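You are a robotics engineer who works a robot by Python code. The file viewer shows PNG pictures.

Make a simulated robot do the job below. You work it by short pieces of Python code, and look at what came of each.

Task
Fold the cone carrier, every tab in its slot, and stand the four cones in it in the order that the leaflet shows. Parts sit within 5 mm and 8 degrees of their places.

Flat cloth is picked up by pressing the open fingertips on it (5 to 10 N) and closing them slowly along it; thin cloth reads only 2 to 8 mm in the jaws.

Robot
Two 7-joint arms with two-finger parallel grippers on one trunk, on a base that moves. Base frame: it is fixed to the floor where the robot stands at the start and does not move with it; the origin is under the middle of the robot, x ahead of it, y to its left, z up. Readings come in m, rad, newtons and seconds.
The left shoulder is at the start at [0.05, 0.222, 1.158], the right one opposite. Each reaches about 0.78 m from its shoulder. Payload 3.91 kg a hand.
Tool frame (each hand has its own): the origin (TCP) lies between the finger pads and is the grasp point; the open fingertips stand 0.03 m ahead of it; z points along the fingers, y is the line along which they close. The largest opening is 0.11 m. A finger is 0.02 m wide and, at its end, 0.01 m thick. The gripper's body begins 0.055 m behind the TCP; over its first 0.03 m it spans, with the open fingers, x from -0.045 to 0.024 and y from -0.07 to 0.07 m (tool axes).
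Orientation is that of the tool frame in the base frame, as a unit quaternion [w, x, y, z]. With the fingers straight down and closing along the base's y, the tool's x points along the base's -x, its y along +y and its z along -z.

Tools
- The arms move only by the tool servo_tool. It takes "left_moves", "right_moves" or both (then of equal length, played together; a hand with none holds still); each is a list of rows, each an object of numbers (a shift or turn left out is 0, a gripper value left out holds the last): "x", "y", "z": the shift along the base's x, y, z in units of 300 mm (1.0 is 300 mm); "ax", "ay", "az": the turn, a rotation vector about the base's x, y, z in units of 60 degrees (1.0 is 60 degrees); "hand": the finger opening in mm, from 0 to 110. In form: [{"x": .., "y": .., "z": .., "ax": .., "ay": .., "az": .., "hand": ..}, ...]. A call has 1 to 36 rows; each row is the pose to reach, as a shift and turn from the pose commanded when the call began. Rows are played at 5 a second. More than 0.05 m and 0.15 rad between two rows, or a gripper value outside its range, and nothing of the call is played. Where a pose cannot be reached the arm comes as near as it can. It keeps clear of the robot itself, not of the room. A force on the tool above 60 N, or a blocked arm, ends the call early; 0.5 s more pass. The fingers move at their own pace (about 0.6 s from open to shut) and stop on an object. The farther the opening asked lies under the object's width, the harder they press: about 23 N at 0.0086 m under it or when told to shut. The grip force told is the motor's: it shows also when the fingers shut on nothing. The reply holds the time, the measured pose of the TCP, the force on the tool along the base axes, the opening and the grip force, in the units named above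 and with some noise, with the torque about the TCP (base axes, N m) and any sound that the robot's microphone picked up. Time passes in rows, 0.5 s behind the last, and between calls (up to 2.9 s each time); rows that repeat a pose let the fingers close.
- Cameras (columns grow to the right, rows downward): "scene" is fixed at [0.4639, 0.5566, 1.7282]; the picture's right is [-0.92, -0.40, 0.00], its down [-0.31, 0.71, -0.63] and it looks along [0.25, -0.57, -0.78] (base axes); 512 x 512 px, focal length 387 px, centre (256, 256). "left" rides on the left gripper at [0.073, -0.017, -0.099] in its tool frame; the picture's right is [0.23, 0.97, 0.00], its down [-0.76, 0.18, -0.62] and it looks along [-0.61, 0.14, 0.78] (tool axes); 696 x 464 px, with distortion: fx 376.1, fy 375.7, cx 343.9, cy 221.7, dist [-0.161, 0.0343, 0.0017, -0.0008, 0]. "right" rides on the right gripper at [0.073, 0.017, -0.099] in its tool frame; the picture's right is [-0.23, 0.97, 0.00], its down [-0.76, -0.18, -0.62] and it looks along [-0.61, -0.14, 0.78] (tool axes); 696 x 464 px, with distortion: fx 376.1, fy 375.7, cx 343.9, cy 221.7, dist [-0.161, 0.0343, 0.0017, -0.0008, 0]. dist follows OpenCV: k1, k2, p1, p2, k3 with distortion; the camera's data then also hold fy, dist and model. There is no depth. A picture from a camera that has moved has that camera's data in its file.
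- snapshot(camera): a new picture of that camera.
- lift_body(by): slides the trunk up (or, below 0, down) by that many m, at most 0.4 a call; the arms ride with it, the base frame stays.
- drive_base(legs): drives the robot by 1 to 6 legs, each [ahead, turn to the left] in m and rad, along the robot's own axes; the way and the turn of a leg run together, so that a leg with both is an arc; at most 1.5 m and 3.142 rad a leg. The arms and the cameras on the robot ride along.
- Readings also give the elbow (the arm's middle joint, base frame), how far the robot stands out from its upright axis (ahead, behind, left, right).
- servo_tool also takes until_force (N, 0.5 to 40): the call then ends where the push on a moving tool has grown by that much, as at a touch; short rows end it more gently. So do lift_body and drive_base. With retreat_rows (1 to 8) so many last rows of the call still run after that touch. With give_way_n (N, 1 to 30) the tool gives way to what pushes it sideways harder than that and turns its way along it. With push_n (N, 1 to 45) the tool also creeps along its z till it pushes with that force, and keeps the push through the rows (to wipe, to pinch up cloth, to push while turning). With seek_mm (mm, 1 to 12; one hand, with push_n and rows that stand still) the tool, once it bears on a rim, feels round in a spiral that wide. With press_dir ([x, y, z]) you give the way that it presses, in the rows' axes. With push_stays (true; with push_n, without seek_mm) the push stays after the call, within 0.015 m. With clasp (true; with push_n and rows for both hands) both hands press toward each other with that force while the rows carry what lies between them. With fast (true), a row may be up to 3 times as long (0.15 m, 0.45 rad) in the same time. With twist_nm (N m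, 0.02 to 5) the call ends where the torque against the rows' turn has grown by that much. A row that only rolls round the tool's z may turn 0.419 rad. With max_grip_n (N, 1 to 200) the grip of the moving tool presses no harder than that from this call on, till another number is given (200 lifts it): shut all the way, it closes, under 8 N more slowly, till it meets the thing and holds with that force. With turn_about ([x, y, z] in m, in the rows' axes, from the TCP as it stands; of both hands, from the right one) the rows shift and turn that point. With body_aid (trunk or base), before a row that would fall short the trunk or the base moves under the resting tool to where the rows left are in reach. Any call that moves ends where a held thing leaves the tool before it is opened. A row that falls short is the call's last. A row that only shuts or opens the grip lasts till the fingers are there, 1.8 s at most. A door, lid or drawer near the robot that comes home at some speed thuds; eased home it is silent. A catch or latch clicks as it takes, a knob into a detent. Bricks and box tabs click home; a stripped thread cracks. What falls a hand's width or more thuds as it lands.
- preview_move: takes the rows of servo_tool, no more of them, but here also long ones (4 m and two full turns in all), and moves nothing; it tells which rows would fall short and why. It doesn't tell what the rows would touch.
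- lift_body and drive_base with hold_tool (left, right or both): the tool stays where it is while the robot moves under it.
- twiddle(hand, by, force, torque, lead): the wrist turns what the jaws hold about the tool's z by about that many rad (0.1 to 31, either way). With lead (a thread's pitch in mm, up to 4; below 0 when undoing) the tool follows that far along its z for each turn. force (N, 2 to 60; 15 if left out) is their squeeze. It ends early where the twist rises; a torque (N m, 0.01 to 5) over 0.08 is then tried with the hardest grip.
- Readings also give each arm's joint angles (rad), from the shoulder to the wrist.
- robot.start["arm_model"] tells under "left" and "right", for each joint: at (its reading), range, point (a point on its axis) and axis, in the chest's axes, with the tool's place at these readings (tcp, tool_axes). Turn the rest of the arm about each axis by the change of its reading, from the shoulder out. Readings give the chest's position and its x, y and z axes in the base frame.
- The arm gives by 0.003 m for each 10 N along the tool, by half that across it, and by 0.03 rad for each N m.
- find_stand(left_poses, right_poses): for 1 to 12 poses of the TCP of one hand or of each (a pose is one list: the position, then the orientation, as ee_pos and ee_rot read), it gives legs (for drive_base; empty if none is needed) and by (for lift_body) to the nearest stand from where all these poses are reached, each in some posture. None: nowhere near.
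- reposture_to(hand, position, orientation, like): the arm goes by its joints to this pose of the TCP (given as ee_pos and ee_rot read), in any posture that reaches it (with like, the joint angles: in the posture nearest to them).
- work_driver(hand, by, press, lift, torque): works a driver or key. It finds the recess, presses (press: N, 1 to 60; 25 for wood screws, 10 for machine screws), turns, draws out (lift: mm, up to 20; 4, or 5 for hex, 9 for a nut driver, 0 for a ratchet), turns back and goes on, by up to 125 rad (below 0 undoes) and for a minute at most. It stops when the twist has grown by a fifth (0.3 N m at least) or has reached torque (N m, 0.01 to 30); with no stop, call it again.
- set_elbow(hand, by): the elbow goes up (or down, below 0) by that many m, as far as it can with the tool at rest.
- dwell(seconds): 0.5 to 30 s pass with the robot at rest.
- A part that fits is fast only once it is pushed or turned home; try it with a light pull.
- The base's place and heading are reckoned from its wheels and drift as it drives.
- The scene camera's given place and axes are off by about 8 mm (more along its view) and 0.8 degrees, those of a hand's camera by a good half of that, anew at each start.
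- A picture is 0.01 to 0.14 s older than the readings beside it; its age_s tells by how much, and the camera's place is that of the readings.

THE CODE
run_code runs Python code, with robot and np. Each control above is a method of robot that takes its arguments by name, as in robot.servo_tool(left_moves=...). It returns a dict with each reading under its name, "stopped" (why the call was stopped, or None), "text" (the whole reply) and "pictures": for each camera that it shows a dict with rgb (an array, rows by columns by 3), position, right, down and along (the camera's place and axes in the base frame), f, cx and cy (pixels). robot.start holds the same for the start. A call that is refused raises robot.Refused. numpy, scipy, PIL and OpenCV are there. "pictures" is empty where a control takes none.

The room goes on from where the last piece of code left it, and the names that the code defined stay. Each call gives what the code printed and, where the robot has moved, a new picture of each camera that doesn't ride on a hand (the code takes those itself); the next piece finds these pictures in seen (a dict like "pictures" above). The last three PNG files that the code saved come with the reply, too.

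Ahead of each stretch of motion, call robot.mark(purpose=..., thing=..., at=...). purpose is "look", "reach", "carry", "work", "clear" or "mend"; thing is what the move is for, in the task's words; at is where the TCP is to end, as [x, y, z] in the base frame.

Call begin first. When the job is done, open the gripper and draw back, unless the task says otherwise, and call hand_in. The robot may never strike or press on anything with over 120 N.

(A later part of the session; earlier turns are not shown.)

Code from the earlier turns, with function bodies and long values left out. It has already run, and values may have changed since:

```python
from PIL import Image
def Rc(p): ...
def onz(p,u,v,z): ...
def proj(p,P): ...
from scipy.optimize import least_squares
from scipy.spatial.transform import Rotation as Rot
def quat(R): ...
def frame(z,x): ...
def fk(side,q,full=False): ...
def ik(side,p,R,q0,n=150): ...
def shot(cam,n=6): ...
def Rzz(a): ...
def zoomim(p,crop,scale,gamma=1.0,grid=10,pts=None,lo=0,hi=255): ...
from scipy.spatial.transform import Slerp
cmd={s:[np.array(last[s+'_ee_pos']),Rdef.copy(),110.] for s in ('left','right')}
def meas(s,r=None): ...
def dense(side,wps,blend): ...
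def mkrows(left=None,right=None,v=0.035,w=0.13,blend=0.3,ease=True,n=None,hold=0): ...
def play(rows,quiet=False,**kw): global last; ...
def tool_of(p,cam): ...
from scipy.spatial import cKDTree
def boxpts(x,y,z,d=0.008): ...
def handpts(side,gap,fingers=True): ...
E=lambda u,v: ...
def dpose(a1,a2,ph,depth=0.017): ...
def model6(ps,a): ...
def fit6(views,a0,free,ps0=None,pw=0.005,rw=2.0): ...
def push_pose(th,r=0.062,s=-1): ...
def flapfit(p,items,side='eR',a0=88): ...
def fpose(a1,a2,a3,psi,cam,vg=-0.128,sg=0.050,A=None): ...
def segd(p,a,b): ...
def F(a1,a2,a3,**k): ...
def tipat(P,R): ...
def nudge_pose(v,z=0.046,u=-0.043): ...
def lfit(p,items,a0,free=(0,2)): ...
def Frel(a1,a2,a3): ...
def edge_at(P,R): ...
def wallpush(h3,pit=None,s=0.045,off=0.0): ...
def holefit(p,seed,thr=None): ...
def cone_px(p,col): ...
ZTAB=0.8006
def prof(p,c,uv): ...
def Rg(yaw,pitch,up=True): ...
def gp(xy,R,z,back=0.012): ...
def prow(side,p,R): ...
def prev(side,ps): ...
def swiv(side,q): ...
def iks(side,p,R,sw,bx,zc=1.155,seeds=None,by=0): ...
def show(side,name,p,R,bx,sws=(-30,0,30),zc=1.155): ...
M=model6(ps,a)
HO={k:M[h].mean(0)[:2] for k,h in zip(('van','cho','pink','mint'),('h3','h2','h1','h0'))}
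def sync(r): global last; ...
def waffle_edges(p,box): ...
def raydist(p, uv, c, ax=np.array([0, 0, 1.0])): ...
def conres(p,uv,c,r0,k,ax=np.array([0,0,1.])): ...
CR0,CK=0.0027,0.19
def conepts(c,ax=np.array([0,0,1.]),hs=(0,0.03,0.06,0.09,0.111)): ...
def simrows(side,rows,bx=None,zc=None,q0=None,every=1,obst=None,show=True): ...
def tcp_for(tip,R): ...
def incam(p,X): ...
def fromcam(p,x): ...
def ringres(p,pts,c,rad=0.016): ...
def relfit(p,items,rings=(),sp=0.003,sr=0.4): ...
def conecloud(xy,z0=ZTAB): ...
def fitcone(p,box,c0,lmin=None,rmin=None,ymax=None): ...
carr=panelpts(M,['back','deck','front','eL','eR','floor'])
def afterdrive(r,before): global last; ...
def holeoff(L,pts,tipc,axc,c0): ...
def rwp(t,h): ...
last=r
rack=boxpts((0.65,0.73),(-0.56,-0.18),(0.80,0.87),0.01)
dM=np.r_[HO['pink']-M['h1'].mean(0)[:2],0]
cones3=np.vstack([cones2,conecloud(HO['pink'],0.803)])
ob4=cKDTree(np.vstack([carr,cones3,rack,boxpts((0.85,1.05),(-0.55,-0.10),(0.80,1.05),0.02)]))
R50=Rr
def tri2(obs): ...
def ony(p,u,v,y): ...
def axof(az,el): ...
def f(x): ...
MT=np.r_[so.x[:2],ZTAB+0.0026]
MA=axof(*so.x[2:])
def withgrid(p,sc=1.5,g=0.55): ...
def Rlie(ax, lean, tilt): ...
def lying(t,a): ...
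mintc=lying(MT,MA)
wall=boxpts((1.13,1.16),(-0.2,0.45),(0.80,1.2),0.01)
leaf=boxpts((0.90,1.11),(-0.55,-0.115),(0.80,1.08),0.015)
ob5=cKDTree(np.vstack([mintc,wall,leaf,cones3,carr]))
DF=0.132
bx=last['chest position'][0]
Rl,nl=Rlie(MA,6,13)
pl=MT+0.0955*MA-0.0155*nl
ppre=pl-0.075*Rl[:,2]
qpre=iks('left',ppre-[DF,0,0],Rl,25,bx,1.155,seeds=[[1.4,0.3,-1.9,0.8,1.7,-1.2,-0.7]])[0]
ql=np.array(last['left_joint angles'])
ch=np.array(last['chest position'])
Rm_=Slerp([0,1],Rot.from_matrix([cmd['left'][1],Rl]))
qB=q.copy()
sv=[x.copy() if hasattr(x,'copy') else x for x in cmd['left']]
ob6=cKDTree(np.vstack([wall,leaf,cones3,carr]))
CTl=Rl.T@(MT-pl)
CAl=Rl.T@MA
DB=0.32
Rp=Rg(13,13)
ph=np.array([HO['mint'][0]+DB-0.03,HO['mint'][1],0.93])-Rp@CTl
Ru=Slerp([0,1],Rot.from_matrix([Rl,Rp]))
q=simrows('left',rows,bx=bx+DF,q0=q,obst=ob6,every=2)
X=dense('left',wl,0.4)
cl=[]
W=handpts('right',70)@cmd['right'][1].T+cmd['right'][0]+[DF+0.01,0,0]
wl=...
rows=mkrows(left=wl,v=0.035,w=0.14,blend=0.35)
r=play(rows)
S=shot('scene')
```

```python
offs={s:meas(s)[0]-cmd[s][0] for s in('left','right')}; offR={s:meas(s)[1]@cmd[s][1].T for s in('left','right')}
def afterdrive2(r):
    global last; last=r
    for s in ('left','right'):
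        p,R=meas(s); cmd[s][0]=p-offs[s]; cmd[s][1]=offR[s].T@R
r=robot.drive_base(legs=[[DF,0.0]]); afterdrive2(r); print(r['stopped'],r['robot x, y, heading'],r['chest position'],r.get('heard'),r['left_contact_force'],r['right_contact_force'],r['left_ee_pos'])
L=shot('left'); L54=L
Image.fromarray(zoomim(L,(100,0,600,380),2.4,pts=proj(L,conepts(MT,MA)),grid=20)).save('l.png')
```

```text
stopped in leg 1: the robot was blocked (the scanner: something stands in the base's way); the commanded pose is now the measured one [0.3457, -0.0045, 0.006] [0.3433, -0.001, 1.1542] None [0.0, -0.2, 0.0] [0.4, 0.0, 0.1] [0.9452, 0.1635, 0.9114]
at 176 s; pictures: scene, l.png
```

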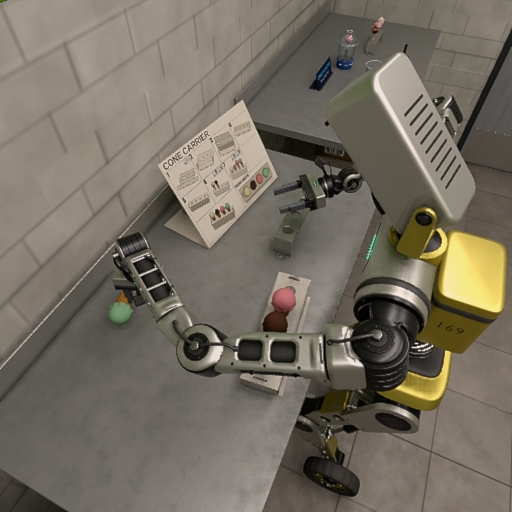

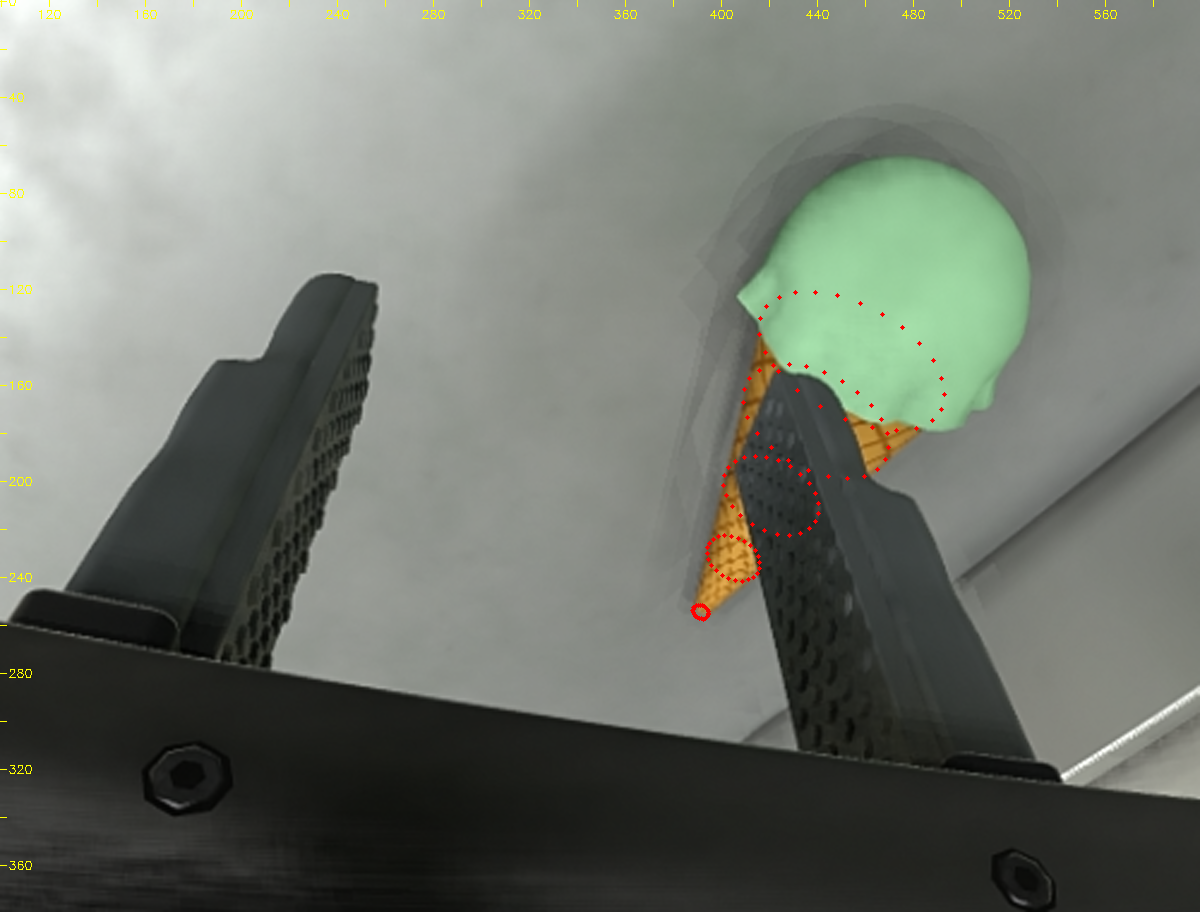

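```python
print(last['text'])
Rl,nl=Rlie(MA,4,13); pl=MT+0.0955*MA-0.0145*nl
r=robot.find_stand(left_poses=[[float(x) for x in np.r_[pl,quat(Rl)]]]); print(r['text'])
def chestT(r=None):
    r=r or last; return np.array(r['chest position']),np.array(r['chest axes']).T
def simposes(side,poses,q0,obst=None,chs=None,show=1):
    q=np.array(q0); out=[]
    for i,(p,R) in enumerate(poses):
        c,C=chs[i] if isinstance(chs,list) else (chs or chestT())
        p1=C.T@(np.array(p)-c); R1=C.T@R; p0,R0_=fk(side,q); rv=Rot.from_matrix(R1@R0_.T).as_rotvec(); qo=q.copy()
        for t in (0.25,0.5,0.75,1): q,e=ik(side,p0+(p1-p0)*t,Rot.from_rotvec(rv*t).as_matrix()@R0_,q,40)
        P=fk(side,q,True)[2]@C.T+c; s=''
        if obst is not None:
            arm=np.vstack([P[a]+(P[b]-P[a])*np.linspace(0,1,20)[:,None] for a,b in((1,3),(3,5))])
            s=' armclr %.3f handclr %.3f'%(obst.query(arm)[0].min()-0.055,obst.query(handpts(side,44)@R.T+p)[0].min())
        if show and (i%show==0 or i==len(poses)-1): print(i,np.round(p,3),np.round(q,2),'dq %.2f e %.4f'%(np.abs(q-qo).max(),e),'elb',np.round(P[3],2),s)
    return q
def rowposes(side,rows):
    return [(cmd[side][0]+0.3*np.array([w.get(k,0) for k in 'xyz']),Rot.from_rotvec(np.pi/3*np.array([w.get(k,0) for k in('ax','ay','az')])).as_matrix()@cmd[side][1]) for w in rows[side+'_moves']]
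c0,C0=chestT(); PHI=24
chs=[(c0,Rzz(-a)@C0) for a in np.linspace(0,PHI,7)]
q=simposes('left',[(cmd['left'][0],cmd['left'][1])]*7,last['left_joint angles'],ob6,chs,2)
q=simposes('left',rowposes('left',mkrows(left=[(pl-0.06*Rl[:,2],Rl),(pl,Rl)],v=0.02)),q,ob6,chs[-1],2)
W=handpts('right',70)@cmd['right'][1].T+cmd['right'][0]
print('right hand clr',[round(ob4.query((W-c0)@Rzz(-a).T+c0)[0].min(),3) for a in np.linspace(0,PHI,5)])
```

```text
t: 175.8
left_ee_pos: [0.9452, 0.1635, 0.9114]
left_ee_rot: [0.045, 0.54, 0.84, 0.035]
left_contact_force: [0.0, -0.2, 0.0]
left_moment: [-0.01, 0.02, -0.01]
left_finger_gap: 0.0586
left_gripper_force: 0.1
left_joint angles: [1.299, 0.332, -1.196, 0.965, 1.127, -1.56, -0.576]
left_elbow: [0.6734, 0.3017, 1.0837]
right_ee_pos: [0.7236, -0.2664, 0.9646]
right_ee_rot: [-0.186, 0.742, 0.232, 0.601]
right_contact_force: [0.4, 0.0, 0.1]
right_moment: [-0.01, -0.01, -0.02]
right_finger_gap: 0.0688
right_gripper_force: 0.0
right_joint angles: [0.534, 1.693, -1.255, 2.3, -1.611, -0.407, -0.346]
right_elbow: [0.3862, -0.5199, 1.1728]
trunk travel left (down, up): [-0.397, 0.086]
robot x, y, heading: [0.3457, -0.0045, 0.006]
stands out: [0.657, 0.293, 0.374, 0.583]
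chest position: [0.3433, -0.001, 1.1542]
chest axes: [[1.0, 0.0001, 0.0], [-0.0001, 1.0, 0.0], [0.0, 0.0, 1.0]]
stops so far: 1
stopped in leg 1: the robot was blocked (the scanner: something stands in the base's way); the commanded pose is now the measured one
legs: [[0.0, -0.785], [-0.1061, 0.0], [0.0, -0.262]]
by: -0.1
0 [0.944 0.164 0.911] [ 1.3   0.34 -1.2   0.97  1.13 -1.56 -0.58] dq 0.01 e 0.0000 elb [0.67 0.3  1.08]  armclr 0.110 handclr 0.110
2 [0.944 0.164 0.911] [ 1.24  0.59 -1.15  1.2   1.15 -1.59 -0.48] dq 0.12 e 0.0001 elb [0.69 0.33 1.08]  armclr 0.114 handclr 0.110
4 [0.944 0.164 0.911] [ 1.16  0.84 -1.11  1.39  1.19 -1.59 -0.4 ] dq 0.12 e 0.0001 elb [0.7  0.34 1.08]  armclr 0.118 handclr 0.110
6 [0.944 0.164 0.911] [ 1.07  1.08 -1.06  1.54  1.26 -1.56 -0.34] dq 0.13 e 0.0002 elb [0.71 0.36 1.09]  armclr 0.122 handclr 0.110
0 [0.951 0.164 0.909] [ 1.08  1.07 -1.06  1.5   1.25 -1.55 -0.36] dq 0.04 e 0.0000 elb [0.71 0.35 1.09]  armclr 0.121 handclr 0.103
2 [0.984 0.165 0.903] [ 1.12  0.97 -1.07  1.3   1.24 -1.55 -0.47] dq 0.12 e 0.0001 elb [0.73 0.33 1.08]  armclr 0.109 handclr 0.069
4 [1.021 0.165 0.892] [ 1.18  0.84 -1.08  1.02  1.22 -1.52 -0.62] dq 0.15 e 0.0002 elb [0.75 0.29 1.08]  armclr 0.070 handclr 0.032
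6 [1.03  0.165 0.856] [ 1.15  0.78 -1.1   0.88  1.21 -1.44 -0.68] dq 0.05 e 0.0001 elb [0.75 0.28 1.07]  armclr 0.060 handclr 0.022
8 [1.032 0.165 0.835] [ 1.13  0.75 -1.1   0.82  1.2  -1.39 -0.7 ] dq 0.02 e 0.0000 elb [0.75 0.27 1.06]  armclr 0.058 handclr 0.021
right hand clr [np.float64(0.062), np.float64(0.062), np.float64(0.066), np.float64(0.079), np.float64(0.086)]
at 176 s; pictures: scene
```

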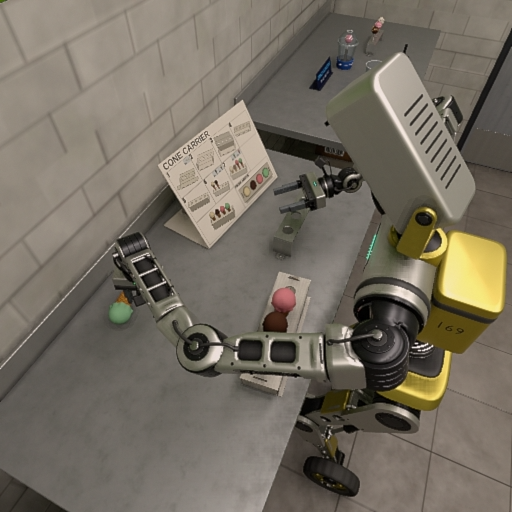

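```python
robot.mark(purpose='mend',thing='mint cone',at=[float(x) for x in pl])
r=robot.drive_base(legs=[[0.0,-float(np.radians(PHI))]],hold_tool='left')
offs={s:np.zeros(3) for s in offs}; offR={s:np.eye(3) for s in offs}; afterdrive2(r); print(r['text'])
L=shot('left'); L55=L
Image.fromarray(zoomim(L,(100,0,600,380),2.4,pts=proj(L,conepts(MT,MA)),grid=20)).save('l.png')
```

```text
t: 181.8
left_ee_pos: [0.9467, 0.1605, 0.9112]
left_ee_rot: [0.043, 0.544, 0.837, 0.037]
left_contact_force: [-0.3, 0.0, -0.1]
left_moment: [0.02, -0.01, 0.02]
left_finger_gap: 0.0586
left_gripper_force: 0.0
left_joint angles: [1.134, 0.88, -1.089, 1.417, 1.189, -1.588, -0.384]
left_elbow: [0.7052, 0.3424, 1.081]
right_ee_pos: [0.6232, -0.3719, 0.9643]
right_ee_rot: [-0.091, 0.769, 0.114, 0.622]
right_contact_force: [0.1, 0.7, 0.0]
right_moment: [-0.04, 0.0, 0.01]
right_finger_gap: 0.0688
right_gripper_force: 0.2
right_joint angles: [0.525, 1.688, -1.258, 2.293, -1.621, -0.415, -0.34]
right_elbow: [0.2286, -0.5095, 1.1751]
trunk travel left (down, up): [-0.4, 0.083]
robot x, y, heading: [0.3415, 0.0005, -0.316]
stands out: [0.575, 0.293, 0.51, 0.583]
chest position: [0.3421, -0.0015, 1.1576]
chest axes: [[0.951, -0.3093, 0.0], [0.3093, 0.951, 0.0], [0.0, 0.0, 1.0]]
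stops so far: 2
stopped in leg 1: the robot was blocked (the scanner: something stands in the base's way); the commanded pose is now the measured one
at 182 s; pictures: scene, l.png
```

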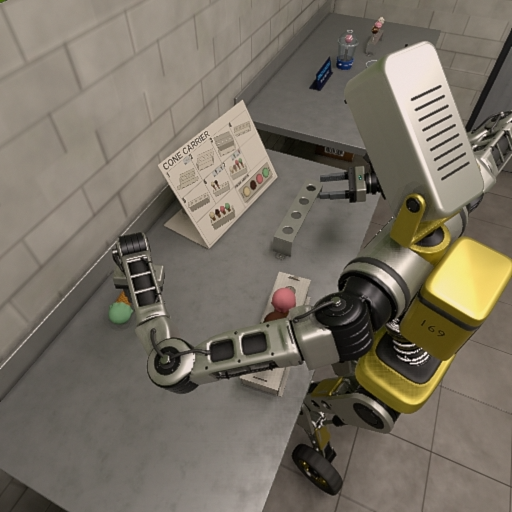

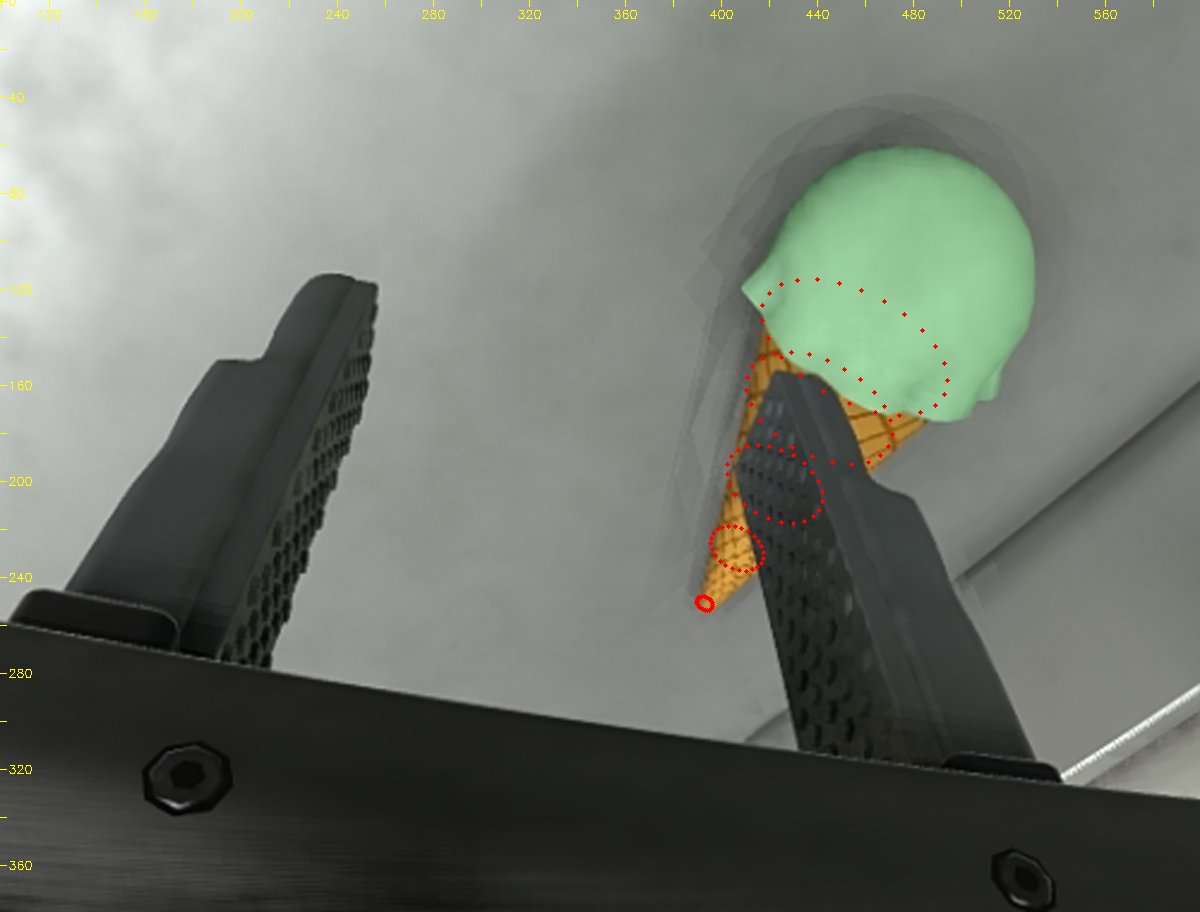

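```python
Rl,nl=Rlie(MA,7,13); pl=MT+0.0955*MA-0.0155*nl; ppre=pl-0.05*Rl[:,2]
print(pl,[(handpts('left',g)@Rl.T+pl)[:,2].min()-ZTAB for g in (56,44)])
wl=[(ppre+[-0.02,0,0.018],Rl,56),(ppre,Rl,56)]
q=simposes('left',rowposes('left',mkrows(left=wl+[(pl,Rl,56)],v=0.02)),last['left_joint angles'],ob5,None,1)
r=prev('left',[(ppre,Rl),(pl,Rl),(pl+[0.005,0,-0.002],Rl)])
assert 'every row' in r['text']
robot.mark(purpose='mend',thing='mint cone',at=[float(x) for x in pl])
r=play(mkrows(left=wl,v=0.022,blend=0.35))
L=shot('left'); L56=L
Image.fromarray(zoomim(L,(150,0,550,380),2.6,pts=proj(L,conepts(MT,MA)),grid=20)).save('l.png')
```

```text
[1.0311 0.1644 0.8363] [np.float64(0.002532759706979415), np.float64(0.0032508628420058194)]
0 [0.953 0.161 0.91 ] [ 1.14  0.86 -1.09  1.37  1.19 -1.58 -0.41] dq 0.04 e 0.0000 elb [0.71 0.34 1.08]  armclr 0.118 handclr 0.040
1 [0.967 0.162 0.909] [ 1.16  0.83 -1.1   1.29  1.18 -1.57 -0.45] dq 0.08 e 0.0001 elb [0.71 0.33 1.08]  armclr 0.116 handclr 0.032
2 [0.985 0.163 0.906] [ 1.19  0.78 -1.1   1.18  1.16 -1.55 -0.52] dq 0.12 e 0.0001 elb [0.72 0.32 1.08]  armclr 0.112 handclr 0.025
3 [1.004 0.163 0.903] [ 1.21  0.72 -1.11  1.05  1.15 -1.53 -0.58] dq 0.13 e 0.0001 elb [0.73 0.3  1.08]  armclr 0.095 handclr 0.020
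4 [1.019 0.164 0.892] [ 1.23  0.66 -1.12  0.91  1.14 -1.49 -0.65] dq 0.13 e 0.0002 elb [0.73 0.28 1.08]  armclr 0.080 handclr 0.012
5 [1.026 0.164 0.875] [ 1.22  0.62 -1.12  0.82  1.13 -1.44 -0.69] dq 0.10 e 0.0001 elb [0.74 0.27 1.08]  armclr 0.072 handclr 0.005
6 [1.029 0.164 0.857] [ 1.2   0.59 -1.13  0.75  1.13 -1.4  -0.72] dq 0.06 e 0.0001 elb [0.74 0.26 1.07]  armclr 0.070 handclr 0.001
7 [1.03  0.164 0.843] [ 1.19  0.56 -1.13  0.7   1.13 -1.36 -0.74] dq 0.05 e 0.0001 elb [0.74 0.26 1.07]  armclr 0.068 handclr 0.001
8 [1.031 0.164 0.836] [ 1.18  0.55 -1.13  0.67  1.13 -1.34 -0.75] dq 0.03 e 0.0000 elb [0.74 0.25 1.07]  armclr 0.067 handclr 0.001
every row is in reach
stopped: None
t: 183.5
left_ee_pos: [1.0248, 0.163, 0.8864]
left_ee_rot: [0.046, 0.545, 0.836, 0.041]
left_contact_force: [0.9, 0.7, 0.4]
left_moment: [0.0, 0.04, 0.0]
left_finger_gap: 0.056
left_gripper_force: 0.1
left_joint angles: [1.227, 0.628, -1.107, 0.85, 1.124, -1.475, -0.677]
right_ee_pos: [0.6232, -0.3719, 0.9643]
right_ee_rot: [-0.091, 0.769, 0.113, 0.622]
right_contact_force: [-0.1, -1.5, 0.4]
right_moment: [0.02, 0.01, -0.02]
right_finger_gap: 0.0688
right_gripper_force: 0.1
right_joint angles: [0.525, 1.688, -1.258, 2.293, -1.621, -0.415, -0.34]
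left joints allow a turn about the tool's z of: [2.269, -3.84]
chest position: [0.3421, -0.0015, 1.1576]
stops so far: 2
left meas-cmd mm [-0.2 -0.6  0.5] deg [ 0.2  0.1 -0.3]
right meas-cmd mm [0. 0. 0.] deg [ 0.1  0.  -0.1]
at 183 s; pictures: scene, l.png
```

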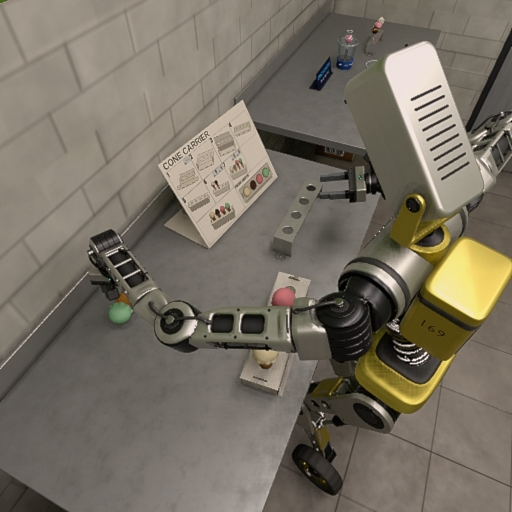

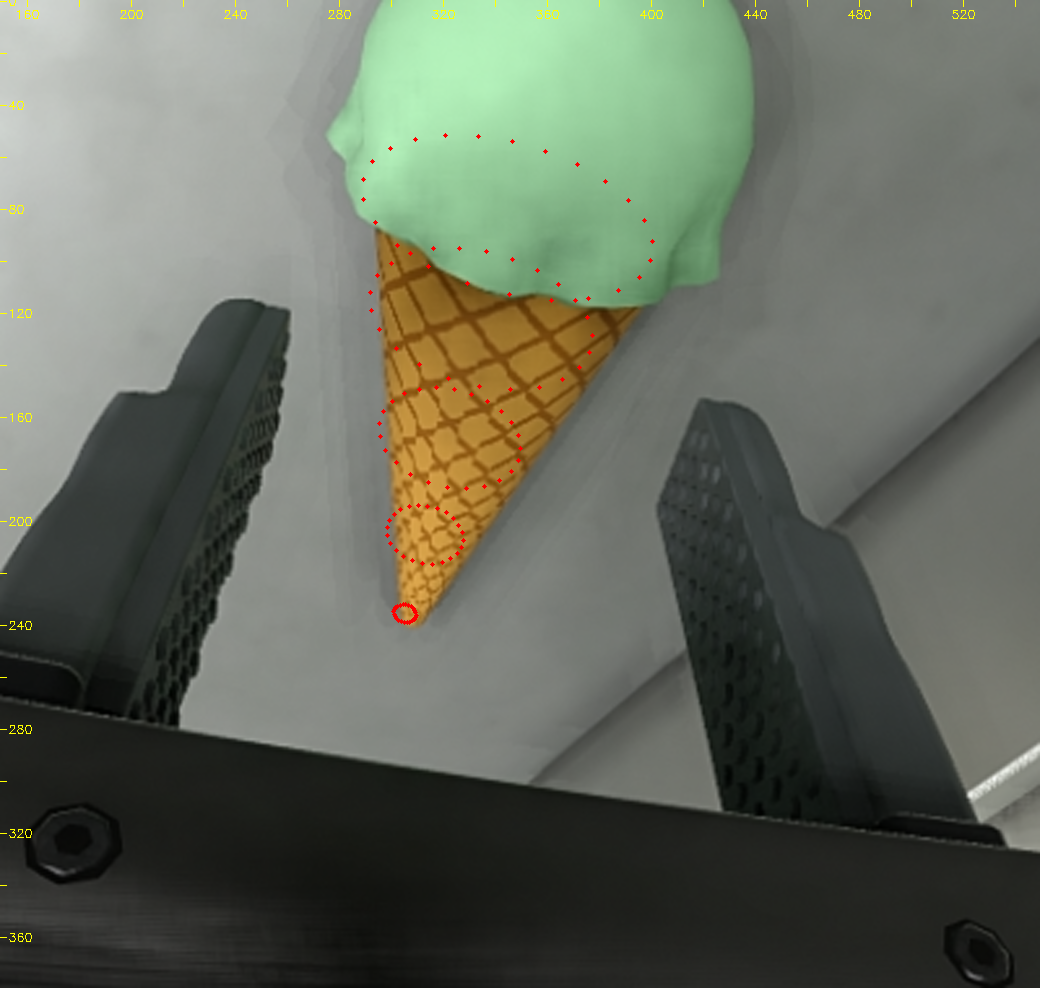

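```python
def fitlying(p,box,lmin,rmin,tippx,x0,ymax=None):
    Le,Re=waffle_edges(p,box); y1=ymax or Le[-1,1]-6
    uv=np.vstack([Le[(Le[:,1]>lmin)&(Le[:,1]<y1)][::3],Re[(Re[:,1]>rmin)&(Re[:,1]<y1)][::3]])
    def f(x):
        t=np.r_[x[:2],ZTAB+0.0026+x[4]]; r=list(conres(p,uv,t,CR0,CK,axof(x[2],x[3]))[0]*1000/0.3)+[(x[3]-np.radians(10.87))/0.01,x[4]/0.001]
        if tippx: r+=list((proj(p,t)[0]-tippx))
        return np.array(r)
    so=least_squares(f,x0,x_scale=[1e-3,1e-3,1e-2,1e-2,1e-3]); print(so.x[:2],np.degrees(so.x[2:4]),so.x[4],np.std(so.fun)*0.3)
    return np.r_[so.x[:2],ZTAB+0.0026+so.x[4]],axof(*so.x[2:4])
MT2,MA2=fitlying(L56,(285,85,402,245),95,122,(308.3,236.3),[MT[0],MT[1],np.radians(115.5),np.radians(10.87),0])
pc,Rcam=tool_of(L56['raw'],'left'); pm,Rm=meas('left'); print('pic-meas',1000*(pc-pm),np.degrees(Rot.from_matrix(Rcam@Rm.T).as_rotvec()))
# express in the measured tool pose
MT3=pm+Rm@(Rcam.T@(MT2-pc)); MA3=Rm@Rcam.T@MA2; print(MT3,MA3)
MT=np.r_[MT3[:2],ZTAB+0.0026]; MA=axof(np.arctan2(MA3[1],MA3[0]),np.radians(10.87))
Rl,nl=Rlie(MA,7,13); pl=MT+0.098*MA-0.0155*nl
print(pl,[(handpts('left',g)@Rl.T+pl)[:,2].min()-ZTAB for g in (56,44)])
pv=prev('left',[(pl,Rl)]); assert 'every row' in pv['text']
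r=play(mkrows(left=[(pl-0.028*Rl[:,2],Rl),(pl,Rl)],v=0.012,blend=0.2))
L=shot('left'); L57=L
Image.fromarray(zoomim(L,(150,0,550,380),2.6,pts=proj(L,conepts(MT,MA)),grid=20)).save('l.png')
```

```text
[1.0749 0.082 ] [115.3019  10.9116] 0.0002958585446830256 0.16008219047605707
pic-meas [ 0.8217  0.0792 -0.7517] [ 0.272  -0.0821  0.2269]
[1.0736 0.0813 0.8046] [-0.4159  0.8903  0.1857]
[1.0324 0.1651 0.8368] [np.float64(0.0030092165126058834), np.float64(0.0037273127933873385)]
every row is in reach
stopped: None
t: 185.1
left_ee_pos: [1.0321, 0.1642, 0.8365]
left_ee_rot: [0.048, 0.545, 0.836, 0.04]
left_contact_force: [0.0, -0.4, 0.5]
left_moment: [0.0, -0.02, -0.01]
left_finger_gap: 0.056
left_gripper_force: 0.0
left_joint angles: [1.176, 0.546, -1.103, 0.668, 1.108, -1.353, -0.768]
right_ee_pos: [0.6232, -0.3719, 0.9642]
right_ee_rot: [-0.091, 0.769, 0.113, 0.622]
right_contact_force: [-0.1, 0.1, -0.1]
right_moment: [0.0, -0.06, 0.01]
right_finger_gap: 0.0688
right_gripper_force: 0.0
right_joint angles: [0.525, 1.688, -1.258, 2.293, -1.621, -0.415, -0.34]
left joints allow a turn about the tool's z of: [2.269, -3.84]
chest position: [0.3421, -0.0015, 1.1576]
stops so far: 2
left meas-cmd mm [-0.3 -0.9 -0.3] deg [-0.1 -0.   0.2]
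right meas-cmd mm [ 0.   0.  -0.1] deg [ 0.1  0.  -0.1]
at 185 s; pictures: scene, l.png
```

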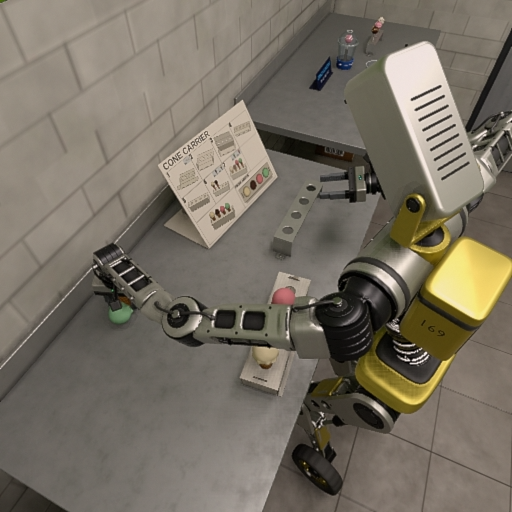

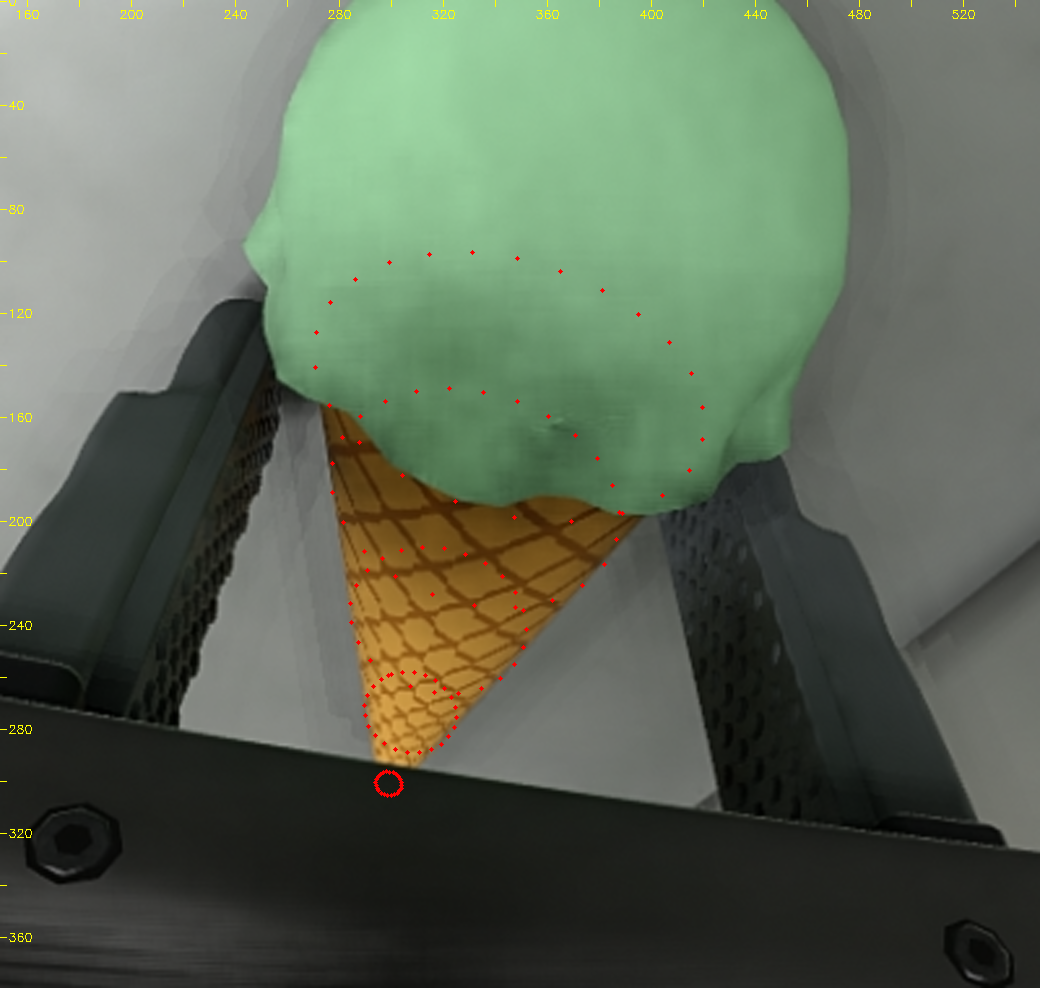

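```python
r=play({'left_moves':[{'hand':0}]},quiet=True,max_grip_n=7.5); print(r['stopped'],r['left_finger_gap'],r['left_gripper_force'],r.get('heard'),r['left_contact_force'])
L58=shot('left'); pm,Rm=meas('left')
CT=Rm.T@(MT-pm); CA=Rm.T@MA; print(CT,CA)
assert 0.040<r['left_finger_gap']<0.048
r=play(mkrows(left=[(cmd['left'][0]+[-0.002,0,0.008],Rl)],v=0.004),quiet=True); print(r['stopped'],r['left_finger_gap'],r['left_gripper_force'],r.get('heard'),r['left_contact_force'])
L59=shot('left')
Image.fromarray(np.hstack([zoomim(p,(220,60,480,320),2.5,grid=20) for p in (L58,L59)])).save('l.png')
```

```text
left meas-cmd mm [-0.4 -1.  -0.3] deg [-0.1 -0.   0.2]
right meas-cmd mm [ 0.   0.  -0.1] deg [0. 0. 0.]
None 0.0431 6.7 None [0.2, 0.0, -1.4]
[-0.0912  0.0005  0.037 ] [ 0.9742  0.0035 -0.2256]
left meas-cmd mm [-1.4 -0.4  0. ] deg [-0.1 -0.   0.2]
right meas-cmd mm [ 0.1  0.1 -0.1] deg [0. 0. 0.]
None 0.0431 6.1 None [0.3, 0.7, -0.4]
at 188 s; pictures: scene, l.png
```

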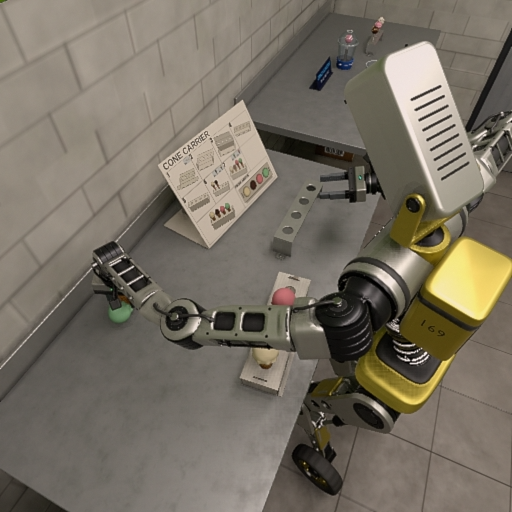

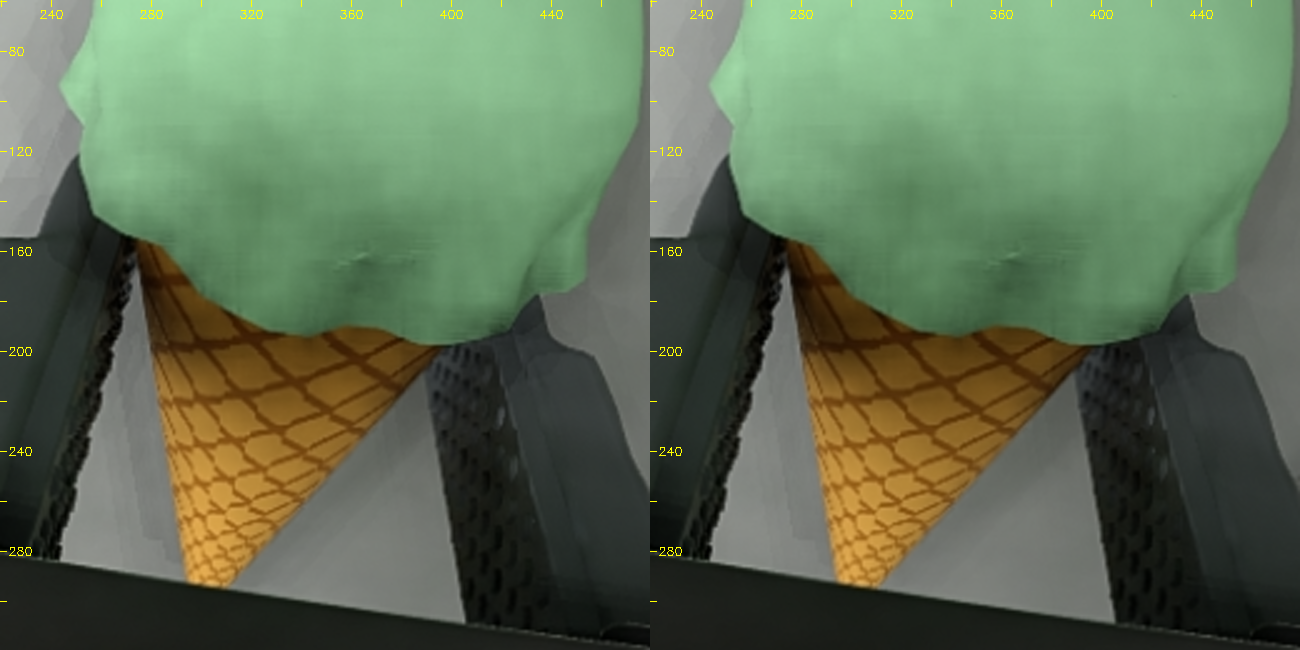

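```python
L=L59; pc,Rcam=tool_of(L['raw'],'left'); tipc=incam(L,pc+Rcam@CT); axc=Rc(L)@Rcam@CA
c0,C0=chestT(); H0=np.arctan2(C0[1,0],C0[0,0]); print(np.degrees(H0))
legs=[[-0.04,float(-H0)],[-0.21,0.0]]
cE=c0+np.r_[-0.04*np.cos(H0/2)-0.21,-0.04*np.sin(H0/2),0]; print(cE)
Rp=Rg(12,13); ph=np.array([*HO['mint'],0.935])-Rp@CT
phn=c0+C0@(ph-cE); Rpn=C0@Rp; print(phn)
p0=cmd['left'][0].copy(); Ru=Slerp([0,1],Rot.from_matrix([Rl,Rpn]))
wl=[(p0+[-0.015,-0.003,0.035],Ru(0.1).as_matrix()),([0.965,0.115,0.965],Ru(0.68).as_matrix()),([0.885,-0.02,1.025],Ru(0.97).as_matrix()),(phn,Rpn)]
rows=mkrows(left=wl,v=0.036,w=0.12,blend=0.4); print(len(rows['left_moves']))
rh=handpts('right',70)@cmd['right'][1].T+cmd['right'][0]
# leaning leaflet board
lf=np.array([np.array([0.922+(y+0.113)*0.148,y,0.80])+s*np.array([0.34,-0.05,0.94]) for y in np.arange(-0.5,-0.11,0.01).tolist()+[-0.108] for s in np.arange(0,0.32,0.01)])
ob7=cKDTree(np.vstack([wall,lf,cones3,carr,rack,rh]))
q=simposes('left',rowposes('left',rows),last['left_joint angles'],ob7,None,2)
print([round(ob7.query(lying(p+R@CT,R@CA+1e-6))[0].min(),3) for p,R in rowposes('left',rows)])
print([round(lying(p+R@CT,R@CA+1e-6)[:,2].min()-ZTAB,3) for p,R in rowposes('left',rows)])
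prev('left',[(w[0],w[1]) for w in wl])
ob8=cKDTree(np.vstack([lf,cones3,carr,rack]))
chs=[(c0+(cE-c0)*0.16*t,Rzz(np.degrees(H0)*(1-t))) for t in np.linspace(0,1,4)]+[(c0+(cE-c0)*t,np.eye(3)) for t in (0.4,0.6,0.8,1)]
poses=[(c+C@(ph-cE),C@Rp) for c,C in chs]
q=simposes('left',poses,q,ob8,chs,1)
q=simposes('left',[(ph-[0,0,d],Rp) for d in (0.04,0.08,0.13)]+[(ph-[0.065,0.012,0.13],Rp)],q,ob8,chs[-1],1)
```

```text
-18.016421495924007
[0.0927 0.0048 1.1576]
[ 0.8131 -0.1913  1.0322]
26
0 [1.028 0.165 0.851] [ 1.18  0.59 -1.11  0.78  1.09 -1.39 -0.74] dq 0.06 e 0.0000 elb [0.73 0.26 1.07]  armclr 0.074 handclr 0.029
2 [1.016 0.161 0.877] [ 1.18  0.68 -1.17  1.05  1.   -1.44 -0.7 ] dq 0.13 e 0.0001 elb [0.73 0.29 1.07]  armclr 0.102 handclr 0.050
4 [1.006 0.153 0.895] [ 1.2   0.73 -1.24  1.24  0.89 -1.47 -0.71] dq 0.09 e 0.0000 elb [0.73 0.3  1.08]  armclr 0.109 handclr 0.072
6 [0.997 0.145 0.91 ] [ 1.22  0.77 -1.31  1.41  0.77 -1.49 -0.75] dq 0.08 e 0.0000 elb [0.72 0.31 1.08]  armclr 0.114 handclr 0.091
8 [0.988 0.137 0.925] [ 1.24  0.8  -1.37  1.55  0.65 -1.51 -0.8 ] dq 0.07 e 0.0000 elb [0.72 0.32 1.09]  armclr 0.119 handclr 0.098
10 [0.979 0.128 0.94 ] [ 1.26  0.83 -1.44  1.68  0.53 -1.52 -0.87] dq 0.06 e 0.0000 elb [0.72 0.33 1.1 ]  armclr 0.123 handclr 0.107
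12 [0.967 0.113 0.956] [ 1.29  0.85 -1.51  1.8   0.4  -1.53 -0.95] dq 0.06 e 0.0000 elb [0.72 0.33 1.1 ]  armclr 0.126 handclr 0.120
14 [0.951 0.091 0.973] [ 1.32  0.85 -1.58  1.91  0.27 -1.55 -1.04] dq 0.06 e 0.0000 elb [0.72 0.33 1.11]  armclr 0.128 handclr 0.114
16 [0.928 0.052 0.993] [ 1.36  0.79 -1.65  2.    0.17 -1.6  -1.14] dq 0.05 e 0.0001 elb [0.73 0.32 1.11]  armclr 0.112 handclr 0.092
18 [0.898 0.    1.013] [ 1.41  0.68 -1.71  2.06  0.09 -1.67 -1.25] dq 0.07 e 0.0001 elb [0.74 0.28 1.12]  armclr 0.095 handclr 0.080
20 [ 0.868 -0.061  1.026] [ 1.44  0.49 -1.73  2.03  0.08 -1.76 -1.32] dq 0.10 e 0.0001 elb [0.75 0.23 1.12]  armclr 0.093 handclr 0.084
22 [ 0.841 -0.124  1.029] [ 1.43  0.27 -1.72  1.91  0.1  -1.84 -1.35] dq 0.11 e 0.0001 elb [0.75 0.16 1.11]  armclr 0.101 handclr 0.114
24 [ 0.818 -0.18   1.032] [ 1.43  0.07 -1.71  1.76  0.11 -1.88 -1.37] dq 0.08 e 0.0001 elb [0.74 0.1  1.11]  armclr 0.108 handclr 0.119
25 [ 0.813 -0.191  1.032] [ 1.43  0.03 -1.71  1.72  0.11 -1.88 -1.37] dq 0.04 e 0.0000 elb [0.74 0.09 1.11]  armclr 0.109 handclr 0.109
[np.float64(0.06), np.float64(0.07), np.float64(0.081), np.float64(0.087), np.float64(0.089), np.float64(0.092), np.float64(0.094), np.float64(0.097), np.float64(0.099), np.float64(0.102), np.float64(0.105), np.float64(0.11), np.float64(0.115), np.float64(0.122), np.float64(0.13), np.float64(0.14), np.float64(0.141), np.float64(0.127), np.float64(0.112), np.float64(0.1), np.float64(0.093), np.float64(0.094), np.float64(0.103), np.float64(0.111), np.float64(0.117), np.float64(0.116)]
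[np.float64(0.007), np.float64(0.022), np.float64(0.032), np.float64(0.036), np.float64(0.04), np.float64(0.044), np.float64(0.047), np.float64(0.05), np.float64(0.053), np.float64(0.056), np.float64(0.059), np.float64(0.064), np.float64(0.068), np.float64(0.074), np.float64(0.08), np.float64(0.087), np.float64(0.096), np.float64(0.106), np.float64(0.115), np.float64(0.123), np.float64(0.128), np.float64(0.13), np.float64(0.131), np.float64(0.133), np.float64(0.134), np.float64(0.134)]
every row is in reach
0 [ 0.813 -0.191  1.032] [ 1.43  0.03 -1.71  1.72  0.11 -1.88 -1.37] dq 0.00 e 0.0000 elb [0.74 0.09 1.11]  armclr 0.109 handclr 0.131
1 [ 0.817 -0.141  1.032] [ 1.43  0.03 -1.71  1.72  0.11 -1.88 -1.37] dq 0.00 e 0.0000 elb [0.71 0.13 1.11]  armclr 0.095 handclr 0.133
2 [ 0.816 -0.088  1.032] [ 1.43  0.03 -1.71  1.72  0.11 -1.88 -1.37] dq 0.00 e 0.0000 elb [0.68 0.17 1.11]  armclr 0.083 handclr 0.111
3 [ 0.809 -0.035  1.032] [ 1.43  0.03 -1.71  1.72  0.11 -1.88 -1.37] dq 0.00 e 0.0000 elb [0.65 0.21 1.11]  armclr 0.074 handclr 0.085
4 [ 0.749 -0.034  1.032] [ 1.43  0.03 -1.71  1.72  0.11 -1.88 -1.37] dq 0.00 e 0.0000 elb [0.59 0.21 1.11]  armclr 0.075 handclr 0.058
5 [ 0.699 -0.033  1.032] [ 1.43  0.03 -1.71  1.72  0.11 -1.88 -1.37] dq 0.00 e 0.0000 elb [0.54 0.21 1.11]  armclr 0.092 handclr 0.043
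6 [ 0.649 -0.031  1.032] [ 1.43  0.03 -1.71  1.72  0.11 -1.88 -1.37] dq 0.00 e 0.0000 elb [0.49 0.22 1.11]  armclr 0.120 handclr 0.050
7 [ 0.599 -0.03   1.032] [ 1.43  0.03 -1.71  1.72  0.11 -1.88 -1.37] dq 0.00 e 0.0000 elb [0.44 0.22 1.11]  armclr 0.151 handclr 0.063
0 [ 0.599 -0.03   0.992] [ 1.36  0.02 -1.77  1.67  0.06 -1.85 -1.31] dq 0.07 e 0.0001 elb [0.43 0.21 1.09]  armclr 0.135 handclr 0.029
1 [ 0.599 -0.03   0.952] [ 1.29  0.01 -1.83  1.61  0.01 -1.81 -1.25] dq 0.07 e 0.0001 elb [0.43 0.21 1.07]  armclr 0.122 handclr 0.010
2 [ 0.599 -0.03   0.902] [ 1.2  -0.02 -1.9   1.5  -0.05 -1.75 -1.18] dq 0.11 e 0.0000 elb [0.42 0.2  1.05]  armclr 0.111 handclr 0.008
3 [ 0.534 -0.042  0.902] [ 1.16 -0.07 -1.93  1.64 -0.08 -1.96 -1.16] dq 0.20 e 0.0000 elb [0.41 0.19 1.03]  armclr 0.123 handclr 0.022
at 188 s; pictures: scene
```

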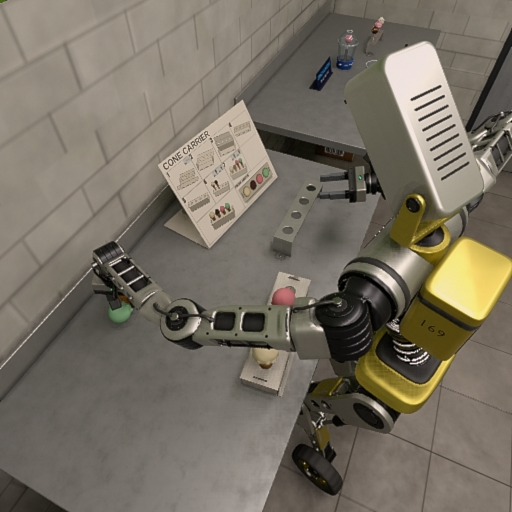

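```python
robot.mark(purpose='mend',thing='mint cone',at=[float(x) for x in phn])
r=play(rows)
L60=shot('left'); Rr=shot('right')
Image.fromarray(np.hstack([zoomim(p,(220,60,480,320),2.5,grid=20) for p in (L59,L60)])).save('l.png')
```

```text
stopped: None
t: 193.4
left_ee_pos: [0.8132, -0.1915, 1.0312]
left_ee_rot: [0.033, 0.782, -0.042, 0.621]
left_contact_force: [0.2, -0.2, -0.3]
left_moment: [-0.01, 0.02, -0.01]
left_finger_gap: 0.0431
left_gripper_force: 6.6
left_joint angles: [1.449, 0.035, -1.71, 1.73, 0.14, -1.878, -1.365]
right_ee_pos: [0.6232, -0.3718, 0.9642]
right_ee_rot: [-0.091, 0.769, 0.113, 0.622]
right_contact_force: [-0.2, 0.2, 0.0]
right_moment: [-0.01, -0.02, 0.0]
right_finger_gap: 0.0688
right_gripper_force: 0.2
right_joint angles: [0.534, 1.703, -1.248, 2.309, -1.611, -0.405, -0.335]
left joints allow a turn about the tool's z of: [2.269, -4.363]
chest position: [0.3422, -0.002, 1.1513]
stops so far: 2
left meas-cmd mm [ 0.1 -0.2 -1. ] deg [ 0.   0.1 -0.1]
right meas-cmd mm [ 0.   0.1 -0.1] deg [ 0.1  0.  -0.1]
at 193 s; pictures: scene, l.png
```

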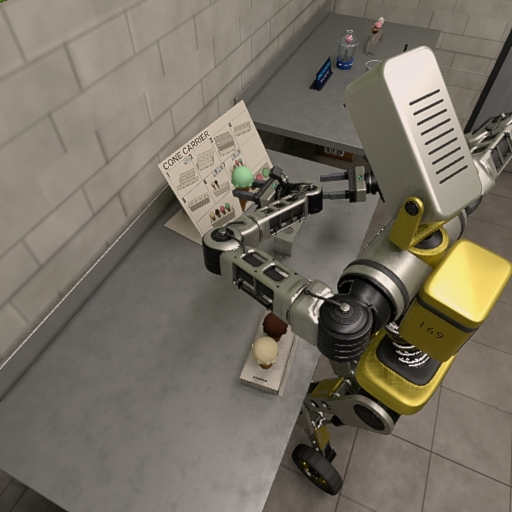

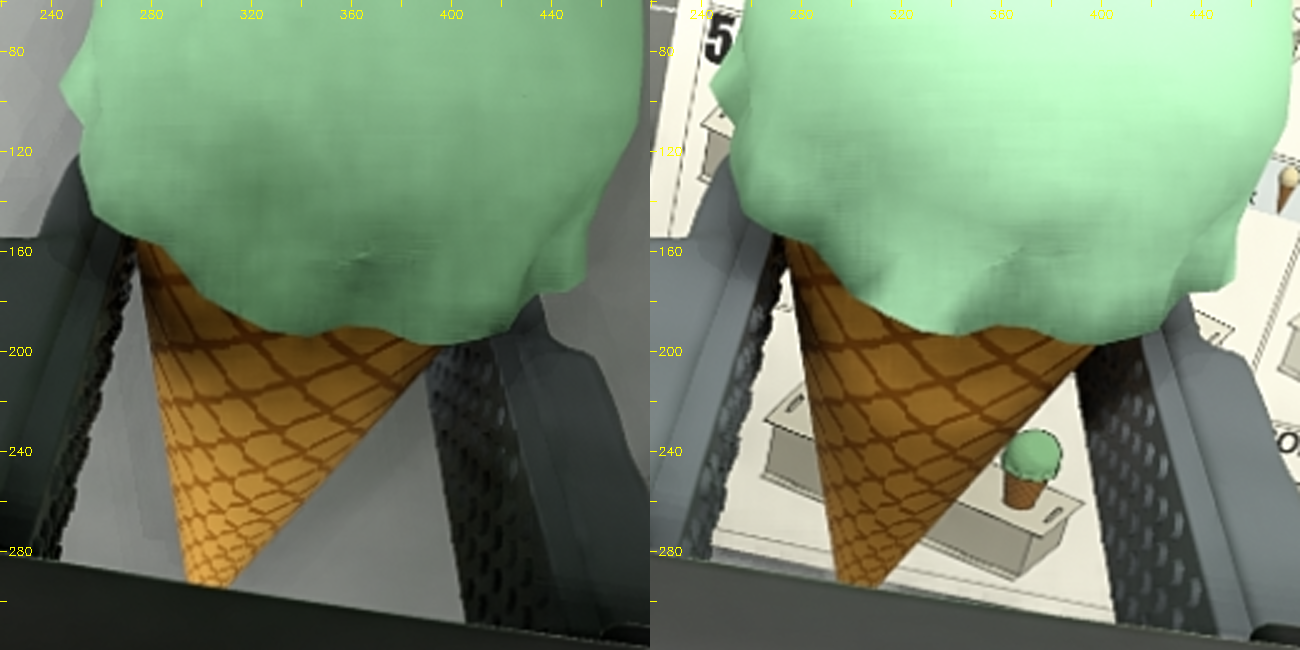

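```python
offs={s:meas(s)[0]-cmd[s][0] for s in('left','right')}; offR={s:meas(s)[1]@cmd[s][1].T for s in('left','right')}
robot.mark(purpose='carry',thing='mint cone',at=[float(x) for x in (ph-[0,0,0.132])])
r=robot.drive_base(legs=legs); afterdrive2(r); print(r['stopped'],r['robot x, y, heading'],r['chest position'],r['chest axes'],r.get('heard'),r['left_ee_pos'],r['left_finger_gap'])
L=shot('left'); L61=L; Rr=shot('right'); R61=Rr; pm,Rm=meas('left')
print('tip',pm+Rm@CT,fromcam(L,tipc),Rm@CA)
allp=np.vstack([M['h0'],M['h1'],M['h2'],M['h3'],M['deck'],M['floor']])+dM
cp=conepts(pm+Rm@CT,Rm@CA,hs=(0,0.03,0.06))
Image.fromarray(zoomim(Rr,(60,0,380,230),4,pts=proj(Rr,np.vstack([allp,cp])),grid=10)).save('r.png')
Image.fromarray(zoomim(L,(60,100,560,380),2.5,pts=proj(L,np.vstack([allp,cp])),grid=20)).save('l.png')
```

```text
None [0.092, 0.0051, -0.001] [0.0901, 0.0046, 1.1513] [[1.0, -0.0016, 0.0002], [0.0016, 1.0, 0.0], [-0.0002, 0.0, 1.0]] None [0.597, -0.032, 1.0315] 0.0431
tip [ 0.612  -0.0294  0.9342] [ 0.6129 -0.0277  0.9342] [ 0.0024 -0.0017  1.    ]
at 196 s; pictures: scene, r.png, l.png
```

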